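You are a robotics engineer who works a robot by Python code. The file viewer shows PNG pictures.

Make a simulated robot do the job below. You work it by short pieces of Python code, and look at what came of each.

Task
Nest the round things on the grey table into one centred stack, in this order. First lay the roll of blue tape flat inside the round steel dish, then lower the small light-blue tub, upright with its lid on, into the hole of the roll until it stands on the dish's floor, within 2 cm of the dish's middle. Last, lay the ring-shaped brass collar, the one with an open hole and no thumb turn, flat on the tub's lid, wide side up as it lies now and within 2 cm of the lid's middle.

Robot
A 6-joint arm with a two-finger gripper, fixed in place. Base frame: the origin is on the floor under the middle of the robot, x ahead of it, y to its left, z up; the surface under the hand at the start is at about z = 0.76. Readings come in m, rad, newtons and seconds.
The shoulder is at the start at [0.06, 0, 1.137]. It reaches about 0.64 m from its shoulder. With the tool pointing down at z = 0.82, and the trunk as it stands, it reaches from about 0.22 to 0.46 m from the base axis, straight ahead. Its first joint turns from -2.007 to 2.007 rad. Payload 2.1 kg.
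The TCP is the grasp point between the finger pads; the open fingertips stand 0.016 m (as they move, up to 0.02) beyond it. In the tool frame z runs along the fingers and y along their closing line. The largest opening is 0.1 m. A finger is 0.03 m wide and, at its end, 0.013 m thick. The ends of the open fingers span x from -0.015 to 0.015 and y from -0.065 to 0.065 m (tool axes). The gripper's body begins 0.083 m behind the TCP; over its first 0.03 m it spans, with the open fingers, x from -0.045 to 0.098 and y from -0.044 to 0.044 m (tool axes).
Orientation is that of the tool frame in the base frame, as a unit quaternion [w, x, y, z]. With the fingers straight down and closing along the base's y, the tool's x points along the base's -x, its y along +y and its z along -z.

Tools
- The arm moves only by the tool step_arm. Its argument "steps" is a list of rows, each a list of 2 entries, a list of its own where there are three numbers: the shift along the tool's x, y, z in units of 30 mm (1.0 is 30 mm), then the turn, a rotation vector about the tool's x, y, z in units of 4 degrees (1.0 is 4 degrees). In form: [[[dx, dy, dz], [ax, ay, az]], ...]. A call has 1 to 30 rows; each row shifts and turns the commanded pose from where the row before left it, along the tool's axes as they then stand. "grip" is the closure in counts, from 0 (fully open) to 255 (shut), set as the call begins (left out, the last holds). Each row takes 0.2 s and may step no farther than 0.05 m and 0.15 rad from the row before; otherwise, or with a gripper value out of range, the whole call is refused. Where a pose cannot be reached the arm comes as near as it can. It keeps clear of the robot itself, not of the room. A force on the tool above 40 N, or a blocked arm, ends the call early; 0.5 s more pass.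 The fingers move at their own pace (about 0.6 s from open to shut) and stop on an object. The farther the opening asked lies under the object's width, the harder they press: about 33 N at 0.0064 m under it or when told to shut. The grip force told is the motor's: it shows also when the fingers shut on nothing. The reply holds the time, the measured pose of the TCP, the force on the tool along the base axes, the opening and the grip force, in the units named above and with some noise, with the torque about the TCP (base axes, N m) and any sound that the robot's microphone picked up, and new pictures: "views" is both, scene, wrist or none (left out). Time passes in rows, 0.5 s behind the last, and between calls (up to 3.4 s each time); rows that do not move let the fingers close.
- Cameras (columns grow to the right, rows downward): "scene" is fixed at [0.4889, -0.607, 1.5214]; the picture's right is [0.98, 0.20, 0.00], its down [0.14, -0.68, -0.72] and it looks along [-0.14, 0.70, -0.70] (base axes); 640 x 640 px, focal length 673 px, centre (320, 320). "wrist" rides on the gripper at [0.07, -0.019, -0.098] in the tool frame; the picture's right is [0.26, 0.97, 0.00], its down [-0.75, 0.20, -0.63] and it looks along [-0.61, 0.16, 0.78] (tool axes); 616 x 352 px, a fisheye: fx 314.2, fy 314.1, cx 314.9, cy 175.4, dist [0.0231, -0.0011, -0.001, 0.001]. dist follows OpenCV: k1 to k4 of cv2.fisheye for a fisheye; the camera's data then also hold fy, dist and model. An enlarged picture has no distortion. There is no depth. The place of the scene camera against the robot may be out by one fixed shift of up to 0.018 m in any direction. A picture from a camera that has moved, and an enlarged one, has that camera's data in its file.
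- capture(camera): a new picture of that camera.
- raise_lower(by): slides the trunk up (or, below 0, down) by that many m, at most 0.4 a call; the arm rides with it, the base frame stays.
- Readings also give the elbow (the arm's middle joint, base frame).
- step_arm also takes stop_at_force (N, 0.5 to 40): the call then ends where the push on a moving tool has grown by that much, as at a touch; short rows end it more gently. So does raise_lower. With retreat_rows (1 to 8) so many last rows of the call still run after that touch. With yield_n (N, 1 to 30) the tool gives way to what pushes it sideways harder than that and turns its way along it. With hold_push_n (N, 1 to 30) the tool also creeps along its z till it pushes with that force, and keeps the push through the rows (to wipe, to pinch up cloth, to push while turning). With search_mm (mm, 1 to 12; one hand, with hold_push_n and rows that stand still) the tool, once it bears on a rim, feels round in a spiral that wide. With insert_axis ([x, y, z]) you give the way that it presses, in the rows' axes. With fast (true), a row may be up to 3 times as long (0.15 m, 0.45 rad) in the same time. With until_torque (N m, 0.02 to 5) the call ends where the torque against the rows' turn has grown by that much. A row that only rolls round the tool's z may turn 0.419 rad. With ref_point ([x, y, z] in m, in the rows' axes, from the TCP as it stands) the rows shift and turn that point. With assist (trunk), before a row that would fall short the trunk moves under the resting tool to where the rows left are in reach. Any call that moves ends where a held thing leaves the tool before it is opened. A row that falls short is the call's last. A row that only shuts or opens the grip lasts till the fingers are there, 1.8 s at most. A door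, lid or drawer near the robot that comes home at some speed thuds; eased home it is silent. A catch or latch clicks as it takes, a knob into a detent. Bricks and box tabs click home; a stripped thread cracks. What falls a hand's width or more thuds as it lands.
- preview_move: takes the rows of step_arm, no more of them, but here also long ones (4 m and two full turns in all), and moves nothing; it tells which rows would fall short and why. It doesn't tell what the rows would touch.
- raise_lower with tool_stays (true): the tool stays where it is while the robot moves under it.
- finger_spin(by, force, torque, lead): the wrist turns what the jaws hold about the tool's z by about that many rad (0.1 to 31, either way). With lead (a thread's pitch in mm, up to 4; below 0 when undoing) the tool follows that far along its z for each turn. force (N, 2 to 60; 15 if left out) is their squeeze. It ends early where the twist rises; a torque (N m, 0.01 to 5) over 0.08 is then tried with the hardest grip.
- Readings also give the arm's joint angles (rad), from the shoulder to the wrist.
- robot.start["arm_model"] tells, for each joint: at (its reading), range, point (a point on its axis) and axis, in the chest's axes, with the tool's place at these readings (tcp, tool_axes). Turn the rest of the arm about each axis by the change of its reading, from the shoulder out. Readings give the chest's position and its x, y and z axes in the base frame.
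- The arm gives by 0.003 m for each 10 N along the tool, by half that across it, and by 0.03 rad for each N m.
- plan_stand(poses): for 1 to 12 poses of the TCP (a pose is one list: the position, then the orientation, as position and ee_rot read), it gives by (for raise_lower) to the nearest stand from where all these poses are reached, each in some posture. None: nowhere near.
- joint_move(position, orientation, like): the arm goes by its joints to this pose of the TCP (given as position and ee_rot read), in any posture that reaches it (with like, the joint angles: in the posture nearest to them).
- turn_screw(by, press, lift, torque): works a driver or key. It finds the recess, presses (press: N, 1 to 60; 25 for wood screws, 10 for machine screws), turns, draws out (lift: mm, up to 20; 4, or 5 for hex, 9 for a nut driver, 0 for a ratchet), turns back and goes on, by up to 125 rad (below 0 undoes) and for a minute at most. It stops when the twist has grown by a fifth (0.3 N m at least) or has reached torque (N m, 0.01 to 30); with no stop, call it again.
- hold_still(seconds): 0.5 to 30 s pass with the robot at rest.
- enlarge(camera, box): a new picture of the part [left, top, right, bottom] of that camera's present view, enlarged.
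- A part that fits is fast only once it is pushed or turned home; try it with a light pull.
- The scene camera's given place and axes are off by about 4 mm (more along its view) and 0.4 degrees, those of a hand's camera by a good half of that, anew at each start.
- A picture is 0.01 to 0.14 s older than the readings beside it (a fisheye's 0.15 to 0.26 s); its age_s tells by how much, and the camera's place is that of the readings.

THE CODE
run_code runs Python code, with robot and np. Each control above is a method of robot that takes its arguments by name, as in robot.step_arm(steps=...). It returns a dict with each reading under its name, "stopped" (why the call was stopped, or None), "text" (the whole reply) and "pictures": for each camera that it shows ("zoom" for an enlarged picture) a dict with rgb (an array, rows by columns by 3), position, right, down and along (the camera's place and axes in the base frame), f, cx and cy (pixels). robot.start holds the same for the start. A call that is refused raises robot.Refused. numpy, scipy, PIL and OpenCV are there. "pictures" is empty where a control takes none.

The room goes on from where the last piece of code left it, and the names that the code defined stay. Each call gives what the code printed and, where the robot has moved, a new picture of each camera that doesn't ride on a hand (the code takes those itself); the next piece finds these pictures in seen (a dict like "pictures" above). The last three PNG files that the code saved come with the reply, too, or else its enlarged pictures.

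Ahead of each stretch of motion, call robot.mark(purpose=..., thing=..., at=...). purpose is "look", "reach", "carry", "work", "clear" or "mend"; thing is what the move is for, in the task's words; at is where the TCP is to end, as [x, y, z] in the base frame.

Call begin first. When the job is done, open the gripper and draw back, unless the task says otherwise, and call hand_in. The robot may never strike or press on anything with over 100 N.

Request:
begin()

```text
The code runs in /workdir/runs/start0.
time_s: 0.0
position: [0.2673, -0.1829, 1.0932]
ee_rot: [0.001, 0.0, 1.0, 0.0]
ft_force: [0.1, -0.6, 0.0]
moment: [-0.02, -0.01, -0.02]
grip_width: 0.1
gripper_force: 0.1
joint angles: [0.721, 0.209, 0.0, 1.665, 0.0, 1.267, -0.721]
elbow: [0.1121, -0.0492, 1.345]
trunk travel left (down, up): [-0.772, 0.218]
chest position: [-0.0003, 0.0003, 1.1373]
chest axes: [[1.0, 0.0004, 0.0], [-0.0004, 1.0, -0.0001], [0.0, 0.0001, 1.0]]
at 0 s; pictures: scene
```

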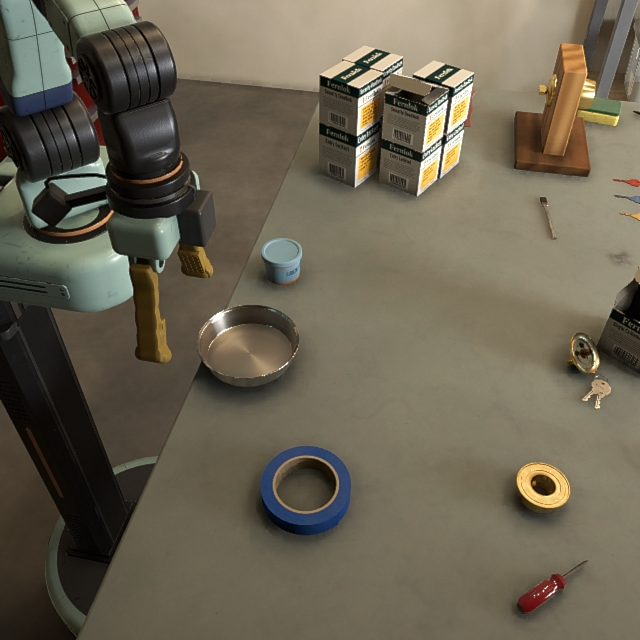

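```python
from PIL import Image
import json
print({k:(v if k!='pictures' else None) for k,v in robot.start.items()})
S=robot.start['pictures']['scene']
print({k:v for k,v in S.items() if k!='rgb'})
Z={}
for n,b in dict(dish=[185,225,325,395],tape=[245,430,365,550],collar=[500,445,585,530]).items():
    r=robot.enlarge(camera='scene',box=b)
    Z[n]=r['pictures']['zoom']
    print({k:(v if k!='rgb' else v.shape) for k,v in Z[n].items()})
    Image.fromarray(Z[n]['rgb']).save(n+'.png')
```

```text
{'stopped': None, 'text': 'time_s: 0.0\nposition: [0.2673, -0.1829, 1.0932]\nee_rot: [0.001, 0.0, 1.0, 0.0]\nft_force: [0.1, -0.6, 0.0]\nmoment: [-0.02, -0.01, -0.02]\ngrip_width: 0.1\ngripper_force: 0.1\njoint angles: [0.721, 0.209, 0.0, 1.665, 0.0, 1.267, -0.721]\nelbow: [0.1121, -0.0492, 1.345]\ntrunk travel left (down, up): [-0.772, 0.218]\nchest position: [-0.0003, 0.0003, 1.1373]\nchest axes: [[1.0, 0.0004, 0.0], [-0.0004, 1.0, -0.0001], [0.0, 0.0001, 1.0]]', 'time_s': 0.0, 'position': [0.2673, -0.1829, 1.0932], 'ee_rot': [0.001, 0.0, 1.0, 0.0], 'ft_force': [0.1, -0.6, 0.0], 'moment': [-0.02, -0.01, -0.02], 'grip_width': 0.1, 'gripper_force': 0.1, 'joint angles': [0.721, 0.209, 0.0, 1.665, 0.0, 1.267, -0.721], 'elbow': [0.1121, -0.0492, 1.345], 'trunk travel left (down, up)': [-0.772, 0.218], 'chest position': [-0.0003, 0.0003, 1.1373], 'chest axes': [[1.0, 0.0004, 0.0], [-0.0004, 1.0, -0.0001], [0.0, 0.0001, 1.0]], 'pictures': None, 'arm_model': {'at': [0.72117, 0.20996, 0.0, 1.66504, -0.00017, 1.26659, -0.72134], 'range': [[-1.95477, 1.95477], [-0.31416, 2.70526], [0.0, 0.0], [0.03491, 2.56563], [-2.86234, 2.86234], [-2.00713, 2.00713], [-3.00197, 3.00197]], 'point': [[0.06, -0.0001, -0.1], [0.06, -0.0001, 0.0], [0.0703, -0.0091, 0.0641], [0.1162, -0.0495, 0.2074], [0.1692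, -0.0961, 0.2167], [0.2674, -0.1824, 0.1756], [0.2674, -0.1824, 0.1056]], 'axis': [[0.0, 0.0001, -1.0], [0.6602, 0.7511, 0.0], [0.0, 0.0, 0.0], [0.6602, 0.7511, 0.0], [0.7166, -0.6299, -0.2997], [0.6602, 0.7511, -0.0001], [-0.0002, -0.0001, -1.0]], 'slides': [False, False, False, False, False, False, False], 'tcp': [0.2674, -0.1824, -0.0444], 'tool_axes': [[-1.0, -0.0003, 0.0002], [-0.0003, 1.0, -0.0001], [-0.0002, -0.0001, -1.0]]}}
{'position': array([ 0.4889, -0.607 ,  1.5214]), 'right': array([0.9799, 0.1997, 0.    ]), 'down': array([ 0.1392, -0.6833, -0.7168]), 'along': array([-0.1431,  0.7023, -0.6973]), 'f': 672.9, 'cx': 320.0, 'cy': 320.0, 'age_s': 0.084}
{'position': array([ 0.4889, -0.607 ,  1.5214]), 'right': array([0.9799, 0.1997, 0.    ]), 'down': array([ 0.1392, -0.6833, -0.7168]), 'along': array([-0.1431,  0.7023, -0.6973]), 'f': 2533.1, 'cx': 564.7, 'cy': 357.6, 'age_s': 0.084, 'rgb': (640, 640, 3)}
{'position': array([ 0.4889, -0.607 ,  1.5214]), 'right': array([0.9799, 0.1997, 0.    ]), 'down': array([ 0.1392, -0.6833, -0.7168]), 'along': array([-0.1431,  0.7023, -0.6973]), 'f': 3588.5, 'cx': 400.0, 'cy': -586.7, 'age_s': 0.084, 'rgb': (640, 640, 3)}
{'position': array([ 0.4889, -0.607 ,  1.5214]), 'right': array([0.9799, 0.1997, 0.    ]), 'down': array([ 0.1392, -0.6833, -0.7168]), 'along': array([-0.1431,  0.7023, -0.6973]), 'f': 5066.2, 'cx': -1355.3, 'cy': -941.2, 'age_s': 0.084, 'rgb': (640, 640, 3)}
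at 0 s; pictures: dish.png, tape.png, collar.png
```

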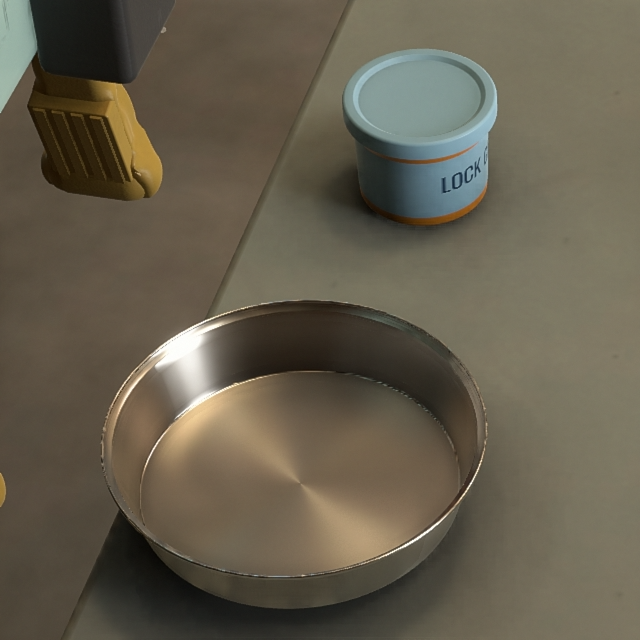

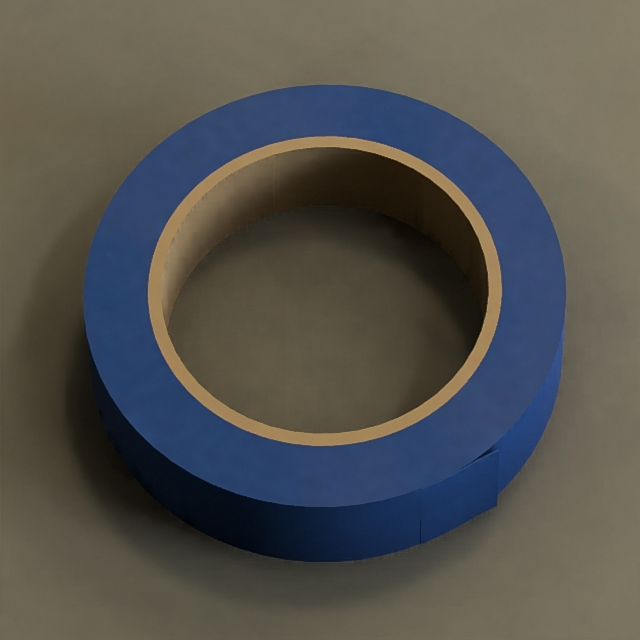

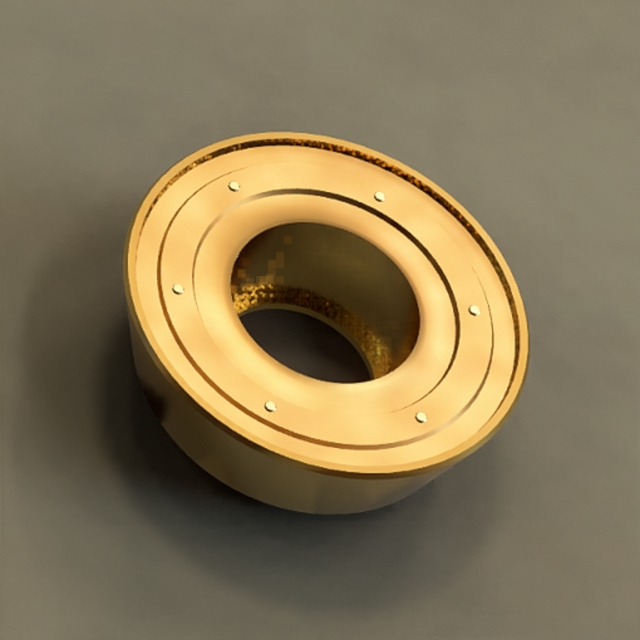

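```python
r=robot.capture(camera='wrist'); W0=r['pictures']['wrist']
print({k:(v if k!='rgb' else v.shape) for k,v in W0.items()})
Image.fromarray(W0['rgb']).resize((1232,704),Image.LANCZOS).save('w0.png')
r=robot.enlarge(camera='scene',box=[245,225,315,295]);Z['tub']=r['pictures']['zoom'];Image.fromarray(Z['tub']['rgb']).save('tub.png')
r=robot.enlarge(camera='scene',box=[550,320,640,410]);Image.fromarray(r['pictures']['zoom']['rgb']).save('other.png')
```

```text
{'position': array([ 0.1965, -0.2008,  1.1901]), 'right': array([-2.590e-01,  9.659e-01, -9.000e-04]), 'down': array([0.7502, 0.2018, 0.6295]), 'along': array([ 0.6082,  0.1624, -0.777 ]), 'f': 314.2, 'cx': 314.9, 'cy': 175.4, 'fy': 314.1, 'dist': array([ 0.0231, -0.0011, -0.001 ,  0.001 ]), 'model': 'fisheye', 'age_s': 0.224, 'rgb': (352, 616, 3)}
at 0 s; pictures: w0.png, tub.png, other.png
```

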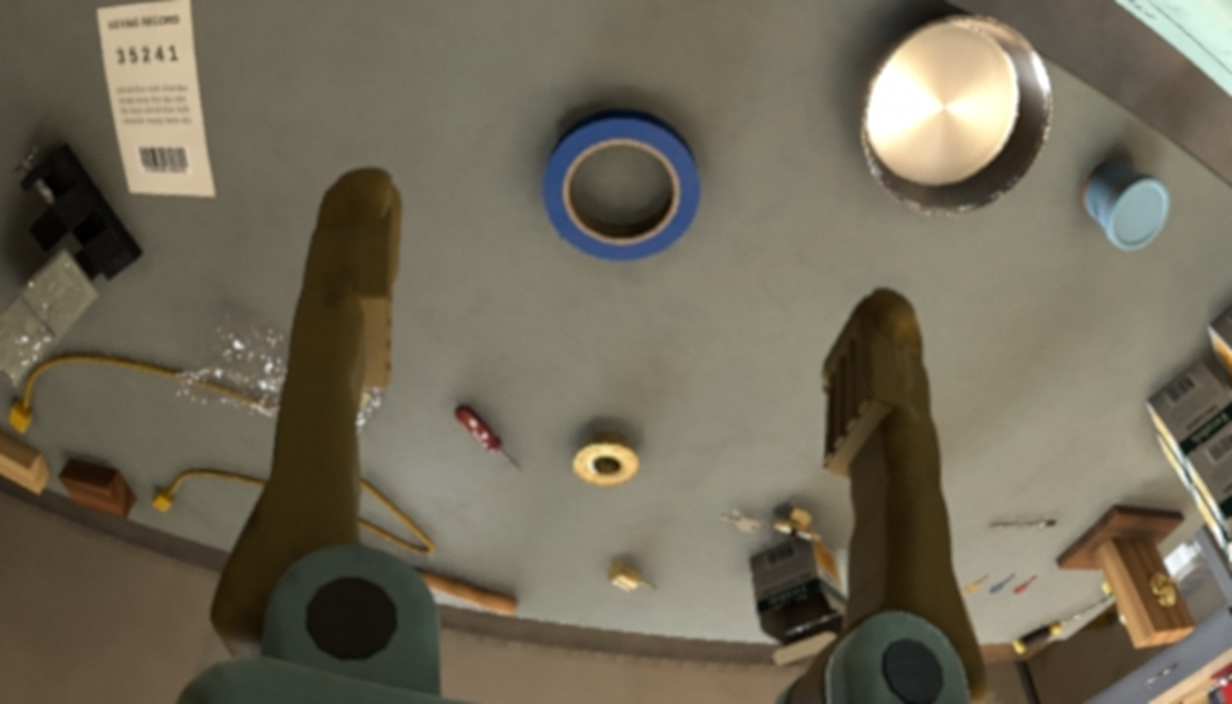

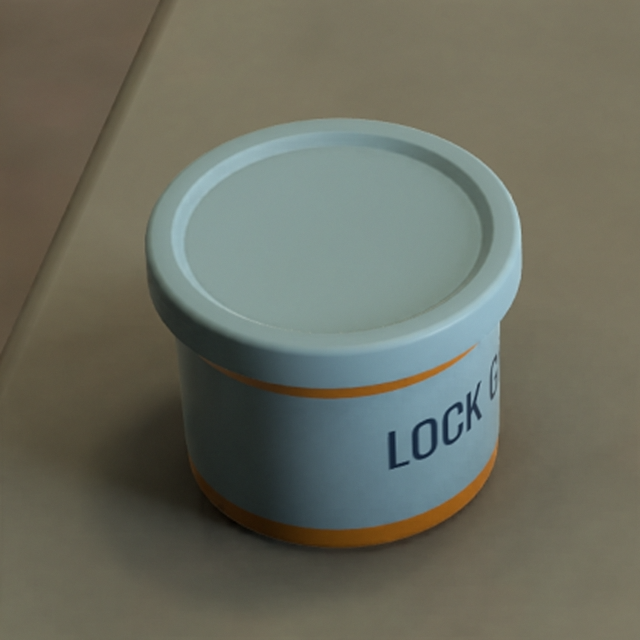

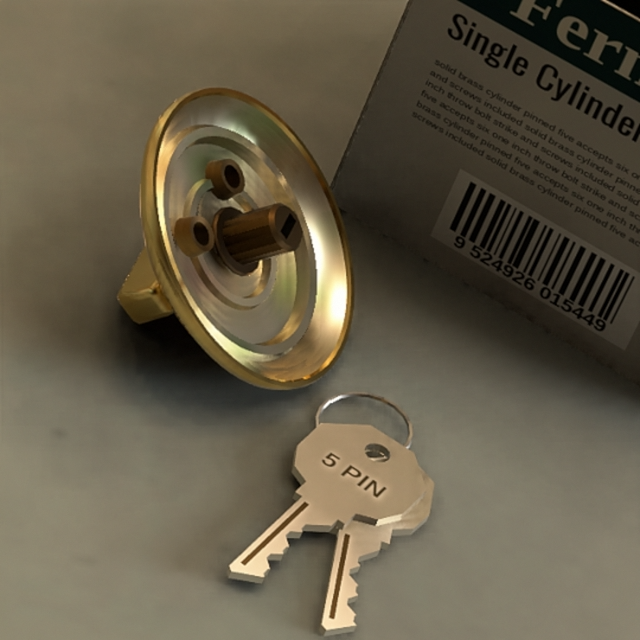

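```python
ZW={}
for n,b in dict(dish=[425,0,535,110],tape=[263,46,359,142],tub=[528,68,598,138],collar=[278,205,328,255]).items():
    r=robot.enlarge(camera='wrist',box=b)
    ZW[n]=r['pictures']['zoom']
    print({k:(v if k!='rgb' else v.shape) for k,v in ZW[n].items()})
Image.fromarray(ZW['dish']['rgb']).save('a.png');Image.fromarray(ZW['tape']['rgb']).save('b.png')
Image.fromarray(np.hstack([ZW['tub']['rgb'],ZW['collar']['rgb']])).save('c.png')
```

```text
{'position': array([ 0.1965, -0.2008,  1.1901]), 'right': array([-2.590e-01,  9.659e-01, -9.000e-04]), 'down': array([0.7502, 0.2018, 0.6295]), 'along': array([ 0.6082,  0.1624, -0.777 ]), 'f': 1066.3, 'cx': -394.2, 'cy': 827.6, 'age_s': 0.224, 'rgb': (616, 616, 3)}
{'position': array([ 0.1965, -0.2008,  1.1901]), 'right': array([-2.590e-01,  9.659e-01, -9.000e-04]), 'down': array([0.7502, 0.2018, 0.6295]), 'along': array([ 0.6082,  0.1624, -0.777 ]), 'f': 1853.2, 'cx': 332.7, 'cy': 813.7, 'age_s': 0.224, 'rgb': (616, 616, 3)}
{'position': array([ 0.1965, -0.2008,  1.1901]), 'right': array([-2.590e-01,  9.659e-01, -9.000e-04]), 'down': array([0.7502, 0.2018, 0.6295]), 'along': array([ 0.6082,  0.1624, -0.777 ]), 'f': 1244.4, 'cx': -994.2, 'cy': 700.6, 'age_s': 0.224, 'rgb': (616, 616, 3)}
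{'position': array([ 0.1965, -0.2008,  1.1901]), 'right': array([-2.590e-01,  9.659e-01, -9.000e-04]), 'down': array([0.7502, 0.2018, 0.6295]), 'along': array([ 0.6082,  0.1624, -0.777 ]), 'f': 2297.9, 'cx': 397.1, 'cy': -99.3, 'age_s': 0.224, 'rgb': (616, 616, 3)}
at 0 s; pictures: a.png, b.png, c.png
```

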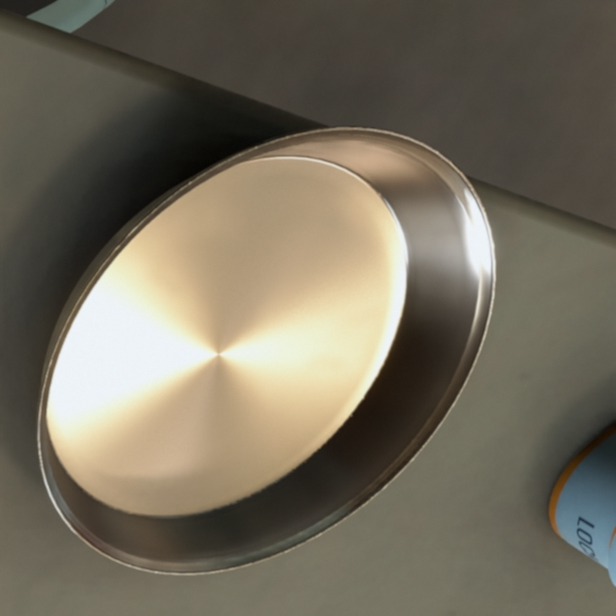

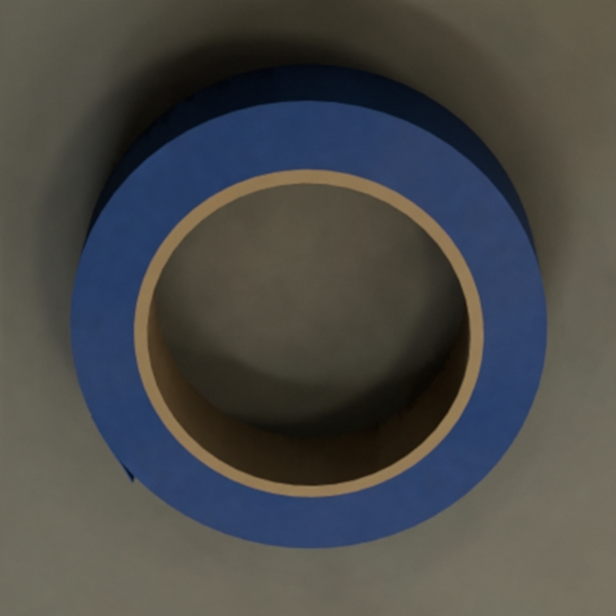

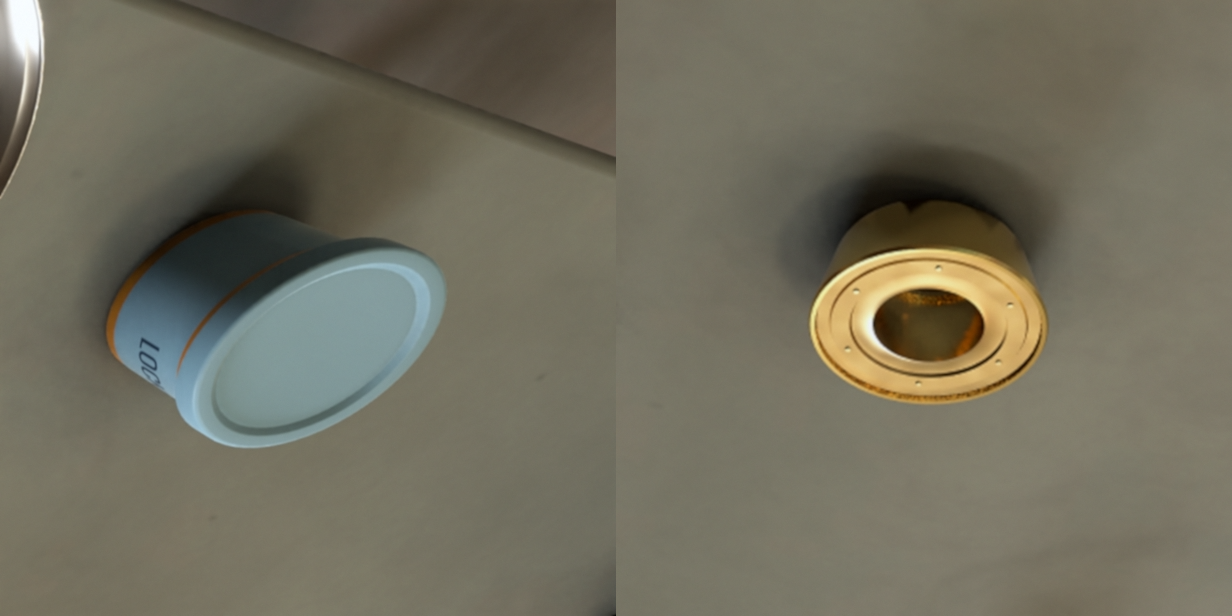

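```python
import cv2
from scipy.optimize import least_squares
from scipy.spatial.transform import Rotation as Rot
def ray(P,uv):
    uv=np.atleast_2d(np.array(uv,float))
    if P.get('model')=='fisheye':
        K=np.array([[P['f'],0,P['cx']],[0,P['fy'],P['cy']],[0,0,1]])
        n=cv2.fisheye.undistortPoints(uv[:,None,:],K,np.array(P['dist']))[:,0,:]
    else: n=(uv-[P['cx'],P['cy']])/P['f']
    d=n[:,:1]*P['right']+n[:,1:]*P['down']+P['along']
    return d/np.linalg.norm(d,axis=1)[:,None]
def onz(P,uv,z,off=np.zeros(3)):
    d=ray(P,uv);o=P['position']+off
    return o+d*((z-o[2])/d[:,2])[:,None]
def proj(P,X,off=np.zeros(3)):
    X=np.atleast_2d(X)-P['position']-off
    c=np.stack([X@P['right'],X@P['down'],X@P['along']],1)
    n=c[:,:2]/c[:,2:]
    if P.get('model')=='fisheye':
        K=np.array([[P['f'],0,P['cx']],[0,P['fy'],P['cy']],[0,0,1]])
        return cv2.fisheye.distortPoints(n[:,None,:],K,np.array(P['dist']))[:,0,:]
    return n*P['f']+[P['cx'],P['cy']]
def circ(P,uv,z,off=np.zeros(3)):
    X=onz(P,uv,z,off)[:,:2]
    c=X.mean(0)
    s=least_squares(lambda p:np.linalg.norm(X-p[:2],axis=1)-p[2],[c[0],c[1],0.03])
    return np.round(s.x,4),round(float(np.std(s.fun)),5)
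def tri(Ps,uvs):
    A=np.zeros((3,3));b=np.zeros(3)
    for P,uv in zip(Ps,uvs):
        d=ray(P,uv)[0];M=np.eye(3)-np.outer(d,d);A+=M;b+=M@P['position']
    X=np.linalg.solve(A,b)
    return X,[np.linalg.norm(np.cross(X-P['position'],ray(P,uv)[0])) for P,uv in zip(Ps,uvs)]
print('dish floor',tri([Z['dish'],ZW['dish']],[(301,484),(219,354)]))
print('tape tab',tri([Z['tape'],ZW['tape']],[(498,452),(132,482)]))
pts=dict(
 tape_out=([(325,85),(84,300),(566,295),(325,507),(150,153),(500,152)],[(310,101),(71,325),(547,325),(310,548)],'tape'),
 tape_core=([(325,136),(148,292),(502,290),(325,446)],[(310,169),(134,333),(484,333),(310,497)],'tape'),
 tape_in=([(325,148),(162,292),(488,290),(325,433)],[(310,183),(148,333),(470,333),(310,485)],'tape'),
 dish_rim=([(305,300),(101,455),(487,432),(285,577),(400,548),(150,354),(440,346)],[(345,127),(495,265),(180,574),(38,440),(380,492),(130,233)],'dish'),
 dish_floor=([(310,371),(140,492),(461,470),(200,402),(410,397)],[(285,156),(408,262),(165,516),(47,410),(320,449)],'dish'),
 collar=([(285,132),(124,265),(529,342),(365,477),(420,175),(190,398)],[(314,246),(194,323),(433,325),(314,404)],'collar'),
 tub_in=([(333,131),(171,233),(493,228),(333,339)],[(385,262),(430,295),(250,435),(207,395)],'tub'),
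)
for k,(a,b,n) in pts.items():
    print(k)
    for z in [0.76,0.77,0.78,0.79,0.80,0.81]:
        print('  ',z,circ(Z[n],a,z),circ(ZW[n],b,z))
```

```text
dish floor (array([0.2468396 , 0.04616199, 0.77866563]), [np.float64(0.0023971157909570425), np.float64(0.002397115790957122)])
tape tab (array([ 0.4266743 , -0.19071544,  0.78249303]), [np.float64(0.000210866475765089), np.float64(0.0002108664757651273)])
tape_out
   0.76 (array([ 0.3755, -0.1424,  0.0586]), 0.00023) (array([ 0.3896, -0.1555,  0.0587]), 3e-05)
   0.77 (array([ 0.377 , -0.1485,  0.0578]), 0.00023) (array([ 0.3851, -0.1565,  0.0574]), 3e-05)
   0.78 (array([ 0.3784, -0.1546,  0.0571]), 0.00023) (array([ 0.3806, -0.1576,  0.056 ]), 3e-05)
   0.79 (array([ 0.3799, -0.1607,  0.0563]), 0.00022) (array([ 0.3761, -0.1586,  0.0546]), 3e-05)
   0.8 (array([ 0.3814, -0.1668,  0.0555]), 0.00022) (array([ 0.3717, -0.1597,  0.0533]), 3e-05)
   0.81 (array([ 0.3829, -0.1729,  0.0548]), 0.00022) (array([ 0.3672, -0.1607,  0.0519]), 3e-05)
tape_core
   0.76 (array([ 0.3756, -0.1422,  0.0432]), 9e-05) (array([ 0.3897, -0.1555,  0.0432]), 4e-05)
   0.77 (array([ 0.3771, -0.1483,  0.0426]), 9e-05) (array([ 0.3852, -0.1565,  0.0422]), 4e-05)
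   0.78 (array([ 0.3785, -0.1544,  0.042 ]), 9e-05) (array([ 0.3807, -0.1576,  0.0412]), 3e-05)
   0.79 (array([ 0.38  , -0.1605,  0.0415]), 9e-05) (array([ 0.3762, -0.1586,  0.0402]), 3e-05)
   0.8 (array([ 0.3815, -0.1666,  0.0409]), 9e-05) (array([ 0.3717, -0.1597,  0.0392]), 3e-05)
   0.81 (array([ 0.383 , -0.1727,  0.0403]), 9e-05) (array([ 0.3672, -0.1607,  0.0382]), 3e-05)
tape_in
   0.76 (array([ 0.3756, -0.1423,  0.0397]), 5e-05) (array([ 0.3896, -0.1555,  0.0398]), 2e-05)
   0.77 (array([ 0.3771, -0.1484,  0.0392]), 5e-05) (array([ 0.3851, -0.1565,  0.0389]), 2e-05)
   0.78 (array([ 0.3786, -0.1545,  0.0387]), 5e-05) (array([ 0.3806, -0.1576,  0.0379]), 2e-05)
   0.79 (array([ 0.3801, -0.1606,  0.0381]), 5e-05) (array([ 0.3761, -0.1586,  0.037 ]), 1e-05)
   0.8 (array([ 0.3815, -0.1667,  0.0376]), 5e-05) (array([ 0.3716, -0.1597,  0.0361]), 1e-05)
   0.81 (array([ 0.383 , -0.1728,  0.0371]), 5e-05) (array([ 0.3671, -0.1608,  0.0352]), 1e-05)
dish_rim
   0.76 (array([0.2303, 0.0936, 0.0802]), 0.00069) (array([0.2519, 0.0743, 0.0817]), 0.00015)
   0.77 (array([0.2337, 0.0844, 0.0792]), 0.00068) (array([0.2506, 0.0679, 0.0798]), 0.00015)
   0.78 (array([0.2371, 0.0752, 0.0781]), 0.00067) (array([0.2493, 0.0615, 0.0779]), 0.00015)
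   0.79 (array([0.2405, 0.066 , 0.0771]), 0.00066) (array([0.2481, 0.0551, 0.076 ]), 0.00014)
   0.8 (array([0.2439, 0.0568, 0.076 ]), 0.00065) (array([0.2468, 0.0487, 0.0741]), 0.00014)
   0.81 (array([0.2473, 0.0476, 0.075 ]), 0.00064) (array([0.2455, 0.0423, 0.0722]), 0.00014)
dish_floor
   0.76 (array([0.2414, 0.0658, 0.0657]), 0.00012) (array([0.2475, 0.0555, 0.0644]), 0.00011)
   0.77 (array([0.2447, 0.057 , 0.0649]), 0.00012) (array([0.2463, 0.0495, 0.0629]), 0.00011)
   0.78 (array([0.2479, 0.0482, 0.064 ]), 0.00012) (array([0.2451, 0.0436, 0.0614]), 0.0001)
   0.79 (array([0.2512, 0.0393, 0.0631]), 0.00012) (array([0.2439, 0.0376, 0.0599]), 0.0001)
   0.8 (array([0.2544, 0.0305, 0.0623]), 0.00012) (array([0.2427, 0.0317, 0.0584]), 0.0001)
   0.81 (array([0.2577, 0.0216, 0.0614]), 0.00012) (array([0.2416, 0.0257, 0.0569]), 0.0001)
collar
   0.76 (array([ 0.6774, -0.0825,  0.0339]), 0.00018) (array([ 0.6898, -0.0934,  0.0339]), 2e-05)
   0.77 (array([ 0.675 , -0.0894,  0.0334]), 0.00018) (array([ 0.6783, -0.0959,  0.0331]), 2e-05)
   0.78 (array([ 0.6725, -0.0963,  0.033 ]), 0.00018) (array([ 0.6668, -0.0984,  0.0323]), 2e-05)
   0.79 (array([ 0.67  , -0.1032,  0.0325]), 0.00018) (array([ 0.6554, -0.1009,  0.0315]), 2e-05)
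   0.8 (array([ 0.6675, -0.1101,  0.0321]), 0.00017) (array([ 0.6439, -0.1034,  0.0307]), 2e-05)
   0.81 (array([ 0.665 , -0.117 ,  0.0316]), 0.00017) (array([ 0.6324, -0.1059,  0.0299]), 2e-05)
tub_in
   0.76 (array([0.2277, 0.3232, 0.0326]), 0.00059) (array([0.2532, 0.3053, 0.0333]), 0.00036)
   0.77 (array([0.2311, 0.311 , 0.0321]), 0.00058) (array([0.2519, 0.2935, 0.0325]), 0.00035)
   0.78 (array([0.2345, 0.2988, 0.0317]), 0.00057) (array([0.2505, 0.2818, 0.0317]), 0.00035)
   0.79 (array([0.238 , 0.2865, 0.0313]), 0.00057) (array([0.2492, 0.27  , 0.031 ]), 0.00034)
   0.8 (array([0.2414, 0.2743, 0.0309]), 0.00056) (array([0.2479, 0.2582, 0.0302]), 0.00033)
   0.81 (array([0.2448, 0.2621, 0.0304]), 0.00055) (array([0.2466, 0.2465, 0.0294]), 0.00032)
at 0 s; pictures: none, as the robot has not moved
```

```python
def resid(P,uv,c,r,off=np.zeros(3)):
    X=onz(P,uv,c[2],off)[:,:2]
    return np.linalg.norm(X-c[:2],axis=1)-r
# rings: name -> (object, scene pts, wrist pts)
rings={k:(n,a,b) for k,(a,b,n) in pts.items()}
rings['dish_rim']=('dish',[(305,300),(101,455),(487,432),(285,577),(150,354),(440,346)],pts['dish_rim'][1])
rings['tape_bot']=('tape',[(325,562),(420,545),(190,523)],[(310,64)])
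rings['tape_inbot']=('tape',[(325,206)],[(310,437)])
rings['tub_bot']=('tub',[(340,548),(215,507),(470,507)],[(107,325),(160,245),(240,209)])
rings['collar_bot']=('collar',[(330,514),(215,479),(420,490)],[(320,199),(250,215),(385,219)])
rings['dish_bot']=('dish',[(285,609),(190,582),(400,578)],[])
names=['ox','oy','oz','zt','tape_x','tape_y','dish_x','dish_y','tub_x','tub_y','collar_x','collar_y','tape_h','dish_h','floor_h','tub_h','collar_h','tape_ro','tape_rc','tape_ri','dish_rr','dish_rf','dish_rb','tub_ri','tub_rb','collar_r','collar_rb']
x0=[0,0,0,.755,.38,-.157,.247,.05,.247,.25,.667,-.098,.024,.03,.002,.05,.024,.056,.041,.038,.075,.063,.065,.03,.028,.032,.027]
spec=dict(tape_out=('tape_h','tape_ro'),tape_core=('tape_h','tape_rc'),tape_in=('tape_h','tape_ri'),tape_bot=(None,'tape_ro'),tape_inbot=(None,'tape_ri'),dish_rim=('dish_h','dish_rr'),dish_floor=('floor_h','dish_rf'),collar=('collar_h','collar_r'),tub_in=('tub_h','tub_ri'),tub_bot=(None,'tub_rb'),collar_bot=(None,'collar_rb'),dish_bot=(None,'dish_rb'))
def F(x,zt):
    p=dict(zip(names,x));off=x[:3];o=[]
    for k,(n,a,b) in rings.items():
        h,r=spec[k];c=np.array([p[n+'_x'],p[n+'_y'],p['zt']+(p[h] if h else 0)])
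        if a:o+=list(resid(Z[n],a,c,p[r],off))
        if b:o+=list(resid(ZW[n],b,c,p[r]))
    o.append((p['zt']-zt)*10)
    return np.array(o)
for zt in (0.75,0.755,0.76):
    s=least_squares(F,x0,args=(zt,));print({k:round(float(v),4) for k,v in zip(names,s.x)},s.fun.std())
for z in (0.755,):
    print('edge',onz(S,[(319,93),(228,305),(160,455),(78,638)],z), onz(W0,[(475,2),(530,31),(615,96)],z))
for z in (0.9,0.95,1.0,1.03):print(z,onz(S,[(133,290),(110,308),(128,262),(0,300)],z).round(3).tolist())
r=robot.enlarge(camera='scene',box=[0,130,250,380]);Z['rob']=r['pictures']['zoom'];Image.fromarray(Z['rob']['rgb']).save('rob.png')
```

```text
{'ox': 0.0029, 'oy': 0.0028, 'oz': -0.0143, 'zt': 0.75, 'tape_x': 0.3828, 'tape_y': -0.1572, 'dish_x': 0.2481, 'dish_y': 0.0564, 'tub_x': 0.2485, 'tub_y': 0.261, 'collar_x': 0.6742, 'collar_y': -0.0978, 'tape_h': 0.0249, 'dish_h': 0.0388, 'floor_h': 0.009, 'tub_h': 0.0485, 'collar_h': 0.0229, 'tape_ro': 0.0565, 'tape_rc': 0.0416, 'tape_ri': 0.0383, 'dish_rr': 0.076, 'dish_rf': 0.0646, 'dish_rb': 0.0591, 'tub_ri': 0.0303, 'tub_rb': 0.0324, 'collar_r': 0.0327, 'collar_rb': 0.0267} 0.0005822225374536451
{'ox': -0.0004, 'oy': 0.0074, 'oz': -0.0179, 'zt': 0.755, 'tape_x': 0.3807, 'tape_y': -0.1577, 'dish_x': 0.2475, 'dish_y': 0.0535, 'tub_x': 0.2479, 'tub_y': 0.2558, 'collar_x': 0.6688, 'collar_y': -0.099, 'tape_h': 0.0246, 'dish_h': 0.0384, 'floor_h': 0.0089, 'tub_h': 0.048, 'collar_h': 0.0227, 'tape_ro': 0.0559, 'tape_rc': 0.0411, 'tape_ri': 0.0378, 'dish_rr': 0.0751, 'dish_rf': 0.0639, 'dish_rb': 0.0584, 'tub_ri': 0.03, 'tub_rb': 0.0321, 'collar_r': 0.0324, 'collar_rb': 0.0264} 0.0005756078755875627
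{'ox': -0.0038, 'oy': 0.012, 'oz': -0.0215, 'zt': 0.76, 'tape_x': 0.3786, 'tape_y': -0.1582, 'dish_x': 0.2469, 'dish_y': 0.0505, 'tub_x': 0.2473, 'tub_y': 0.2505, 'collar_x': 0.6634, 'collar_y': -0.1002, 'tape_h': 0.0243, 'dish_h': 0.038, 'floor_h': 0.0088, 'tub_h': 0.0474, 'collar_h': 0.0224, 'tape_ro': 0.0552, 'tape_rc': 0.0407, 'tape_ri': 0.0374, 'dish_rr': 0.0743, 'dish_rf': 0.0632, 'dish_rb': 0.0578, 'tub_ri': 0.0297, 'tub_rb': 0.0317, 'collar_r': 0.032, 'collar_rb': 0.0261} 0.0005689932137214659
edge [[ 0.16666075  0.96202697  0.755     ]
 [ 0.173737    0.16941938  0.755     ]
 [ 0.17165402 -0.1352554   0.755     ]
 [ 0.171017   -0.3794829   0.755     ]] [[0.17535537 0.02627093 0.755     ]
 [0.17353761 0.136571   0.755     ]
 [0.18165896 0.41993489 0.755     ]]
0.9 [[0.095, 0.026, 0.9], [0.079, -0.015, 0.9], [0.064, 0.082, 0.9], [-0.075, -0.03, 0.9]]
0.95 [[0.127, -0.025, 0.95], [0.112, -0.063, 0.95], [0.098, 0.026, 0.95], [-0.029, -0.076, 0.95]]
1.0 [[0.158, -0.076, 1.0], [0.145, -0.11, 1.0], [0.132, -0.029, 1.0], [0.016, -0.123, 1.0]]
1.03 [[0.178, -0.107, 1.03], [0.165, -0.139, 1.03], [0.153, -0.062, 1.03], [0.043, -0.151, 1.03]]
at 0 s; pictures: rob.png
```

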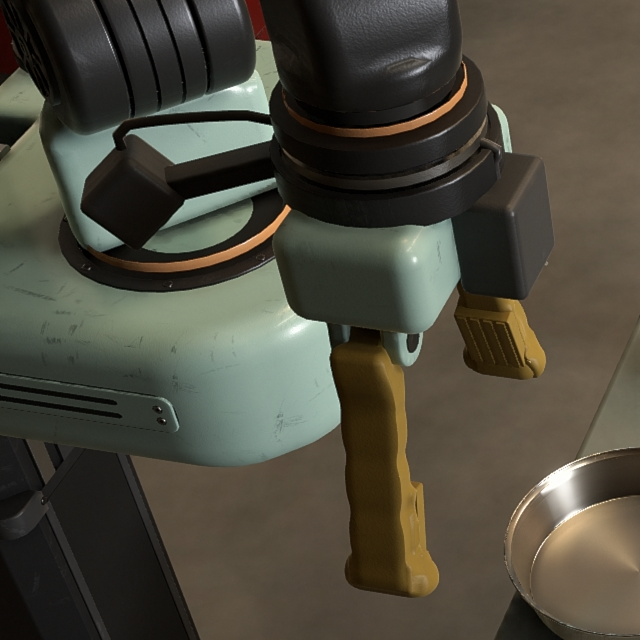

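```python
ims=[]
for n,cam,b in [('f1','wrist',[110,70,250,210]),('f2','wrist',[380,130,500,250])]:
    r=robot.enlarge(camera=cam,box=b);ZW[n]=r['pictures']['zoom'];ims.append(ZW[n]['rgb'])
Image.fromarray(np.hstack(ims)).save('a.png')
ims=[]
for n,cam,b in [('f1','scene',[95,255,210,370]),('f2','scene',[165,230,225,290])]:
    r=robot.enlarge(camera=cam,box=b);Z[n]=r['pictures']['zoom'];ims.append(Z[n]['rgb'])
Image.fromarray(np.hstack(ims)).save('b.png')
AM=robot.start['arm_model']
def fk(q,chest_z=1.1373,full=False):
    R=np.eye(3);t=np.zeros(3);P=[]
    for i in range(7):
        ax=np.array(AM['axis'][i]);p=np.array(AM['point'][i]);P.append(R@p+t+[0,0,chest_z])
        if np.linalg.norm(ax)<.5: continue
        Ri=Rot.from_rotvec(ax/np.linalg.norm(ax)*(q[i]-AM['at'][i])).as_matrix()
        t=t+R@(p-Ri@p);R=R@Ri
    o=(R@np.array(AM['tcp'])+t+[0,0,chest_z],R@np.array(AM['tool_axes']).T)
    return o+(P,) if full else o
idx=[0,1,3,4,5,6];rng=np.array(AM['range'])
def ik(p,R,cz,q0):
    def f(x):
        q=np.zeros(7);q[idx]=x;pp,RR=fk(q,cz)
        return np.r_[pp-p,0.2*Rot.from_matrix(RR@R.T).as_rotvec()]
    s=least_squares(f,np.clip(np.array(q0)[idx],rng[idx,0]+1e-4,rng[idx,1]-1e-4),bounds=(rng[idx,0],rng[idx,1]))
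    q=np.zeros(7);q[idx]=s.x;return q,np.linalg.norm(s.fun)
R0=np.diag([-1.,1,-1])
def Rz(d):return Rot.from_euler('z',d,degrees=True).as_matrix()
def Ry(d):return Rot.from_euler('y',d,degrees=True).as_matrix()
def Rup(head,tilt): # fingers lean 'tilt' from straight down toward heading, camera on top
    return Rz(head)@Ry(-tilt)@Rz(180)@R0
def quat(R):
    x=Rot.from_matrix(R).as_quat();return [float(x[3]),float(x[0]),float(x[1]),float(x[2])]
def allik(p,R,cz):
    out=[]
    rs=np.random.RandomState(0)
    for k in range(14):
        q0=rs.uniform(rng[:,0],rng[:,1]);q,e=ik(p,R,cz,q0)
        if e<5e-4 and not any(np.abs(q-o).max()<.02 for o in out):out.append(q)
    return [np.round(o,2).tolist() for o in out]
for cz in (1.137,1.0,0.9):
    print(cz)
    for n,p in dict(tape=[.383,-.11,.778],tape2=[.383,-.205,.778],dish=[.248,.056,.79],tub=[.2485,.261,.795]).items():
        print(' ',n,allik(np.array(p),R0,cz))
for tilt in (60,65,70,75):
  for cz in (0.85,0.9,0.95):
    for head in (-9,-15):
      print(tilt,cz,head,allik(np.array([.670,-.097,.774]),Rup(head,tilt),cz))
```

```text
1.137
  tape [[0.33, 1.32, 0.0, 1.32, 0.0, 0.49, -0.33]]
  tape2 [[0.57, 1.51, 0.0, 0.86, 0.0, 0.78, -0.57]]
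  dish [[-0.29, 1.08, 0.0, 2.26, -0.0, -0.2, 0.29]]
  tub [[-0.95, 1.2, 0.0, 1.53, 0.0, 0.41, 0.95]]
1.0
  tape [[0.33, 0.83, 0.0, 1.56, 0.0, 0.75, -0.33]]
  tape2 [[0.57, 1.01, 0.0, 1.18, 0.0, 0.95, -0.57]]
  dish [[-0.29, 0.37, 0.0, 2.47, 0.0, 0.31, 0.29]]
  tub [[-0.95, 0.71, 0.0, 1.7, 0.0, 0.73, 0.95]]
0.9
  tape [[0.33, 0.6, 0.0, 1.44, 0.0, 1.1, -0.33]]
  tape2 [[0.57, 0.82, 0.0, 1.03, 0.0, 1.28, -0.57]]
  dish [[-0.29, -0.03, 0.0, 2.31, 0.0, 0.86, 0.29]]
  tub [[-0.95, 0.49, 0.0, 1.55, 0.0, 1.1, 0.95]]
60 0.85 -9 []
60 0.85 -15 []
60 0.9 -9 []
60 0.9 -15 []
60 0.95 -9 []
60 0.95 -15 []
65 0.85 -9 []
65 0.85 -15 [[0.11, 1.26, 0.0, 0.56, -0.64, 0.23, -2.45], [0.11, 1.26, 0.0, 0.56, 2.5, -0.23, 0.69]]
65 0.9 -9 []
65 0.9 -15 [[0.11, 1.4, 0.0, 0.53, -1.01, 0.17, -2.08], [0.11, 1.4, 0.0, 0.53, 2.13, -0.16, 1.07]]
65 0.95 -9 []
65 0.95 -15 []
70 0.85 -9 []
70 0.85 -15 [[0.11, 1.21, 0.0, 0.75, -1.84, 0.15, -1.24], [0.11, 1.21, 0.0, 0.75, 1.3, -0.15, 1.9]]
70 0.9 -9 []
70 0.9 -15 [[0.11, 1.36, 0.0, 0.69, -2.28, 0.19, -0.8], [0.11, 1.36, 0.0, 0.69, 0.86, -0.19, 2.34]]
70 0.95 -9 []
70 0.95 -15 [[0.11, 1.67, 0.0, 0.28, -1.8, 0.15, -1.29], [0.11, 1.67, 0.0, 0.28, 1.34, -0.15, 1.86]]
75 0.85 -9 []
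75 0.85 -15 [[0.1, 1.21, 0.0, 0.85, -2.53, 0.27, -0.55], [0.1, 1.21, 0.0, 0.85, 0.61, -0.27, 2.59]]
75 0.9 -9 []
75 0.9 -15 [[0.1, 1.38, 0.0, 0.75, -2.65, 0.33, -0.43], [0.1, 1.38, 0.0, 0.75, 0.49, -0.33, 2.72]]
75 0.95 -9 []
75 0.95 -15 [[0.1, 1.68, 0.0, 0.36, -2.5, 0.26, -0.58], [0.1, 1.68, 0.0, 0.36, 0.64, -0.26, 2.56]]
at 0 s; pictures: a.png, b.png
```

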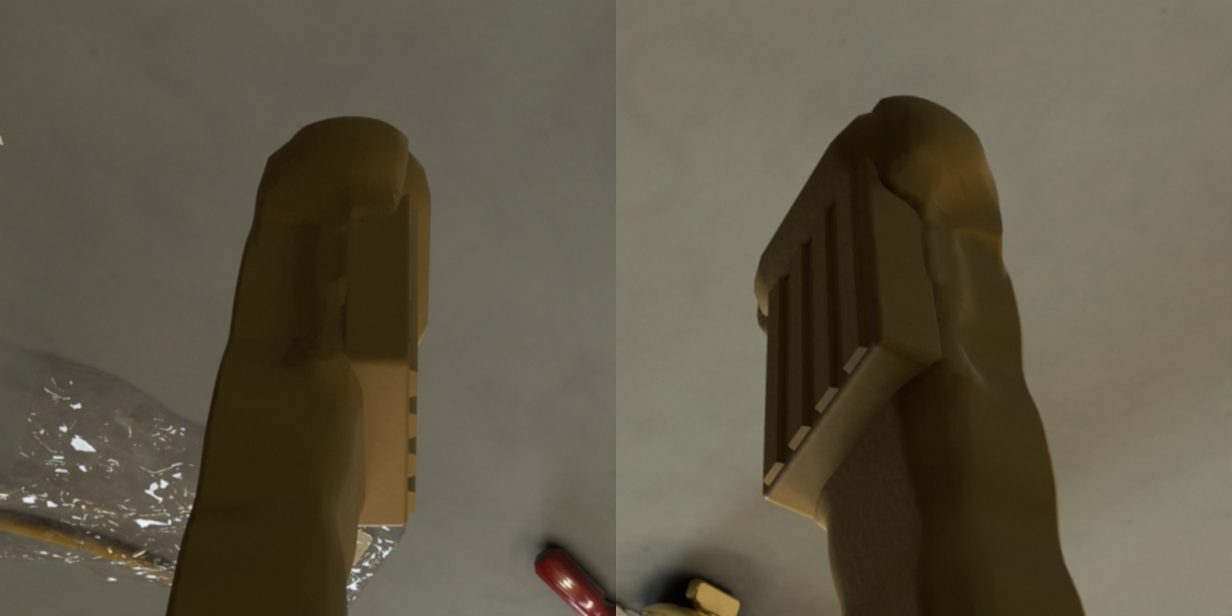

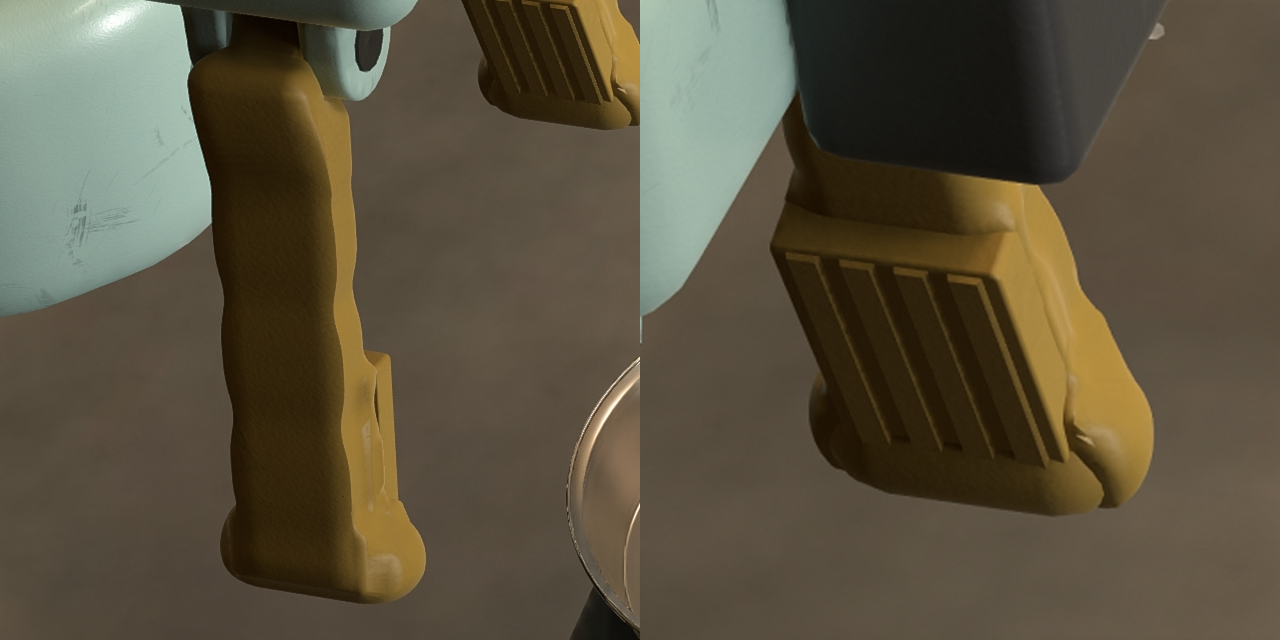

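```python
OFF=np.array([0.0029,0.0028,-0.0143])
def sh(P,off=None):
    Q=dict(P);Q['position']=P['position']+(OFF if off is None else off);return Q
p0=np.array(robot.start['position'])
for a,b in [((132,247),(259,343)),((355,278),(149,497))]:
    X,e=tri([sh(Z['f2']),ZW['f2']],[a,b]);print((R0.T@(X-p0)).round(4),e)
def onx(P,uv,x,p,R):
    o=R.T@(P['position']-p);d=ray(P,uv)@R
    return (o+d*((x-o[0])/d[:,0])[:,None]).round(4)
print('right near',onx(ZW['f2'],[(259,343),(252,165),(322,360),(290,97),(383,200)],0.011,p0,R0))
print('left near',onx(ZW['f1'],[(408,361),(410,197),(345,360),(350,117),(260,190)],0.011,p0,R0))
print('far from scene',onx(sh(Z['f2']),[(355,278),(428,458),(440,513)],-0.011,p0,R0))
print('pivots',onx(W0,[(176,309),(456,335)],0.018,p0,R0))
for head in (45,60,75,90,105,120,135,-60,-90,-120):
  for cz in (0.9,1.0,1.1):
      print(head,cz,allik(np.array([.248,.056,.832]),Rup(head,68),cz))
```

```text
[ 0.0082  0.0447 -0.0149] [np.float64(0.0014537276189725036), np.float64(0.001453727618972567)]
[-0.0125  0.0449 -0.0147] [np.float64(0.0015368032695524032), np.float64(0.001536803269552493)]
right near [[ 0.011   0.0426 -0.0199]
 [ 0.011   0.0514  0.0075]
 [ 0.011   0.0481 -0.0204]
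 [ 0.011   0.0616  0.0236]
 [ 0.011   0.0655  0.0067]]
left near [[ 0.011  -0.0407 -0.0199]
 [ 0.011  -0.049   0.0078]
 [ 0.011  -0.0454 -0.0215]
 [ 0.011  -0.0601  0.0226]
 [ 0.011  -0.0618  0.0024]]
far from scene [[-0.011   0.0466 -0.0112]
 [-0.011   0.0562  0.0177]
 [-0.011   0.057   0.0251]]
pivots [[ 0.018  -0.0287 -0.0742]
 [ 0.018   0.0276 -0.0737]]
45 0.9 []
45 1.0 []
45 1.1 [[1.11, 1.53, 0.0, 2.39, 1.63, 1.08, -0.86], [1.11, 1.53, 0.0, 2.39, -1.51, -1.08, 2.28]]
60 0.9 []
60 1.0 []
60 1.1 [[0.95, 1.41, 0.0, 2.24, 1.39, 1.03, -0.55], [0.95, 1.41, 0.0, 2.24, -1.75, -1.03, 2.6]]
75 0.9 [[0.81, 0.34, 0.0, 2.47, 0.94, 1.37, 0.29], [0.81, 0.34, 0.0, 2.47, -2.2, -1.37, -2.86]]
75 1.0 [[0.81, 0.87, 0.0, 2.38, 1.07, 1.14, -0.1]]
75 1.1 [[0.81, 1.36, 0.0, 2.05, 1.14, 1.06, -0.26], [0.81, 1.36, 0.0, 2.05, -2.0, -1.06, 2.88]]
90 0.9 [[0.67, 0.46, 0.0, 2.23, 0.82, 1.49, 0.35], [0.67, 0.46, 0.0, 2.23, -2.32, -1.49, -2.79]]
90 1.0 [[0.67, 0.9, 0.0, 2.14, 0.88, 1.25, 0.08]]
90 1.1 [[0.67, 1.36, 0.0, 1.84, 0.92, 1.15, -0.05]]
105 0.9 [[0.53, 0.57, 0.0, 1.99, 0.71, 1.62, 0.39], [0.53, 0.57, 0.0, 1.99, -2.43, -1.62, -2.75]]
105 1.0 [[0.53, 0.96, 0.0, 1.91, 0.72, 1.39, 0.19], [0.53, 0.96, 0.0, 1.91, -2.42, -1.38, -2.95]]
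105 1.1 [[0.53, 1.39, 0.0, 1.61, 0.75, 1.29, 0.11]]
120 0.9 [[0.39, 0.69, 0.0, 1.76, 0.61, 1.76, 0.41], [0.39, 0.69, 0.0, 1.76, -2.53, -1.76, -2.73]]
120 1.0 [[0.39, 1.04, 0.0, 1.68, 0.6, 1.53, 0.25], [0.39, 1.04, 0.0, 1.68, -2.54, -1.53, -2.89]]
120 1.1 [[0.39, 1.45, 0.0, 1.36, 0.6, 1.45, 0.2], [0.39, 1.46, 0.0, 1.36, -2.54, -1.45, -2.94]]
135 0.9 [[0.26, 0.8, 0.0, 1.54, 0.51, 1.9, 0.39], [0.26, 0.8, 0.0, 1.54, -2.63, -1.9, -2.75]]
135 1.0 [[0.26, 1.12, 0.0, 1.45, 0.49, 1.69, 0.28], [0.26, 1.12, 0.0, 1.45, -2.65, -1.69, -2.87]]
135 1.1 [[0.26, 1.54, 0.0, 1.09, 0.49, 1.64, 0.25], [0.26, 1.54, 0.0, 1.09, -2.66, -1.63, -2.89]]
-60 0.9 [[-1.22, 0.49, 0.0, 2.18, -0.8, 1.51, -0.36], [-1.22, 0.49, 0.0, 2.18, 2.35, -1.51, 2.78]]
-60 1.0 [[-1.22, 0.91, 0.0, 2.09, -0.84, 1.28, -0.11]]
-60 1.1 [[-1.22, 1.36, 0.0, 1.79, -0.88, 1.18, 0.01]]
-90 0.9 [[-0.94, 0.71, 0.0, 1.71, -0.59, 1.79, -0.41], [-0.94, 0.71, 0.0, 1.71, 2.55, -1.79, 2.73]]
-90 1.0 [[-0.94, 1.05, 0.0, 1.63, -0.57, 1.57, -0.26], [-0.94, 1.05, 0.0, 1.63, 2.57, -1.57, 2.88]]
-90 1.1 [[-0.94, 1.47, 0.0, 1.3, -0.58, 1.49, -0.21], [-0.94, 1.47, 0.0, 1.3, 2.57, -1.49, 2.93]]
-120 0.9 []
-120 1.0 [[-0.68, 1.23, 0.0, 1.19, -0.36, 1.87, -0.25], [-0.68, 1.23, 0.0, 1.19, 2.78, -1.87, 2.89]]
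-120 1.1 [[-0.68, 1.7, 0.0, 0.69, -0.36, 1.89, -0.26], [-0.68, 1.7, 0.0, 0.69, 2.78, -1.89, 2.88]]
at 0 s; pictures: none, as the robot has not moved
```

```python
for z in (0.93,0.95,0.96,0.97,1.0):
    print(z,onz(W0,[(560,1),(590,27),(615,50)],z)[:,:2].round(3).tolist(),onz(sh(Z['rob']),[(338,428),(310,449),(250,466),(10,437)],z)[:,:2].round(3).tolist())
r=robot.enlarge(camera='wrist',box=[500,0,616,116]);Image.fromarray(r['pictures']['zoom']['rgb']).save('a.png')
for cz in (0.92,0.95):
  for n,p in dict(tape=[.383,-.11,.778],tapeup=[.383,-.11,.88],dish=[.248,.097,.79],dishup=[.248,.056,.88],tub=[.2485,.261,.795],tubup=[.2485,.261,.88]).items():
        print(cz,n,allik(np.array(p),R0,cz))
for tilt in (64,66,68,70):
  for cz in (0.9,0.92,0.94):
    for head in (-3,3,10):
      print(tilt,cz,head,allik(np.array([.672,-.098,.774]),Rup(head,tilt),cz)[:2])
print(robot.plan_stand(poses=[[.672,-.098,.774]+quat(Rup(3,68)),[.248,.056,.832]+quat(Rup(80,68)),[.383,-.11,.778]+quat(R0),[.248,.097,.79]+quat(R0),[.248,.056,.80]+quat(R0),[.248,.261,.79]+quat(R0)])['text'])
```

```text
0.93 [[0.14, 0.019], [0.143, 0.071], [0.144, 0.126]] [[0.13, -0.03], [0.123, -0.047], [0.099, -0.064], [-0.026, -0.069]]
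0.95 [[0.145, 0.002], [0.147, 0.05], [0.148, 0.1]] [[0.143, -0.05], [0.136, -0.066], [0.113, -0.083], [-0.008, -0.087]]
0.96 [[0.147, -0.007], [0.149, 0.04], [0.15, 0.088]] [[0.149, -0.06], [0.142, -0.076], [0.12, -0.092], [0.001, -0.096]]
0.97 [[0.149, -0.015], [0.151, 0.029], [0.152, 0.075]] [[0.155, -0.07], [0.148, -0.086], [0.126, -0.102], [0.01, -0.106]]
1.0 [[0.156, -0.04], [0.157, -0.002], [0.158, 0.038]] [[0.174, -0.1], [0.168, -0.115], [0.147, -0.13], [0.037, -0.134]]
0.92 tape [[0.33, 0.64, 0.0, 1.49, 0.0, 1.02, -0.33]]
0.92 tapeup [[0.33, 0.54, 0.0, 1.14, 0.0, 1.46, -0.33]]
0.92 dish [[-0.48, 0.09, 0.0, 2.28, 0.0, 0.76, 0.48]]
0.92 dishup [[-0.29, -0.15, 0.0, 2.07, 0.0, 1.22, 0.29]]
0.92 tub [[-0.95, 0.52, 0.0, 1.6, 0.0, 1.02, 0.95]]
0.92 tubup [[-0.95, 0.43, 0.0, 1.32, 0.0, 1.39, 0.95]]
0.95 tape [[0.33, 0.7, 0.0, 1.53, 0.0, 0.91, -0.33]]
0.95 tapeup [[0.33, 0.54, 0.0, 1.28, 0.0, 1.32, -0.33]]
0.95 dish [[-0.48, 0.2, 0.0, 2.34, 0.0, 0.61, 0.48]]
0.95 dishup [[-0.29, -0.11, 0.0, 2.19, 0.0, 1.07, 0.29]]
0.95 tub [[-0.95, 0.58, 0.0, 1.66, 0.0, 0.9, 0.95]]
0.95 tubup [[-0.95, 0.45, 0.0, 1.44, 0.0, 1.25, 0.95]]
64 0.9 -3 [[0.21, 1.5, 0.0, 0.28, -2.61, -0.28, -0.58], [0.21, 1.5, 0.0, 0.28, 0.53, 0.28, 2.56]]
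64 0.9 3 []
64 0.9 10 []
64 0.92 -3 []
64 0.92 3 []
64 0.92 10 []
64 0.94 -3 []
64 0.94 3 []
64 0.94 10 []
66 0.9 -3 [[0.21, 1.42, 0.0, 0.49, -2.09, -0.17, -1.11], [0.21, 1.42, 0.0, 0.49, 1.05, 0.17, 2.03]]
66 0.9 3 []
66 0.9 10 []
66 0.92 -3 [[0.21, 1.56, 0.0, 0.3, -2.31, -0.19, -0.89], [0.21, 1.56, 0.0, 0.31, 0.84, 0.19, 2.25]]
66 0.92 3 []
66 0.92 10 []
66 0.94 -3 []
66 0.94 3 []
66 0.94 10 []
68 0.9 -3 [[0.21, 1.4, 0.0, 0.58, -1.47, -0.15, -1.73], [0.21, 1.4, 0.0, 0.58, 1.68, 0.15, 1.41]]
68 0.9 3 [[0.26, 1.54, 0.0, 0.28, -2.04, -0.32, -1.2], [0.26, 1.54, 0.0, 0.28, 1.1, 0.32, 1.94]]
68 0.9 10 []
68 0.92 -3 [[0.21, 1.49, 0.0, 0.48, -1.5, -0.15, -1.7], [0.21, 1.49, 0.0, 0.48, 1.64, 0.15, 1.44]]
68 0.92 3 []
68 0.92 10 []
68 0.94 -3 []
68 0.94 3 []
68 0.94 10 []
70 0.9 -3 [[0.21, 1.39, 0.0, 0.63, -1.0, -0.18, -2.2], [0.21, 1.39, 0.0, 0.63, 2.15, 0.18, 0.93]]
70 0.9 3 [[0.26, 1.48, 0.0, 0.44, -1.62, -0.29, -1.63], [0.26, 1.48, 0.0, 0.44, 1.53, 0.3, 1.51]]
70 0.9 10 []
70 0.92 -3 [[0.21, 1.48, 0.0, 0.54, -1.0, -0.18, -2.2], [0.21, 1.48, 0.0, 0.54, 2.15, 0.18, 0.93]]
70 0.92 3 []
70 0.92 10 []
70 0.94 -3 [[0.21, 1.65, 0.0, 0.28, -1.5, -0.15, -1.69], [0.21, 1.65, 0.0, 0.28, 1.64, 0.15, 1.44]]
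70 0.94 3 []
70 0.94 10 []
by: None
at 0 s; pictures: scene, a.png
```

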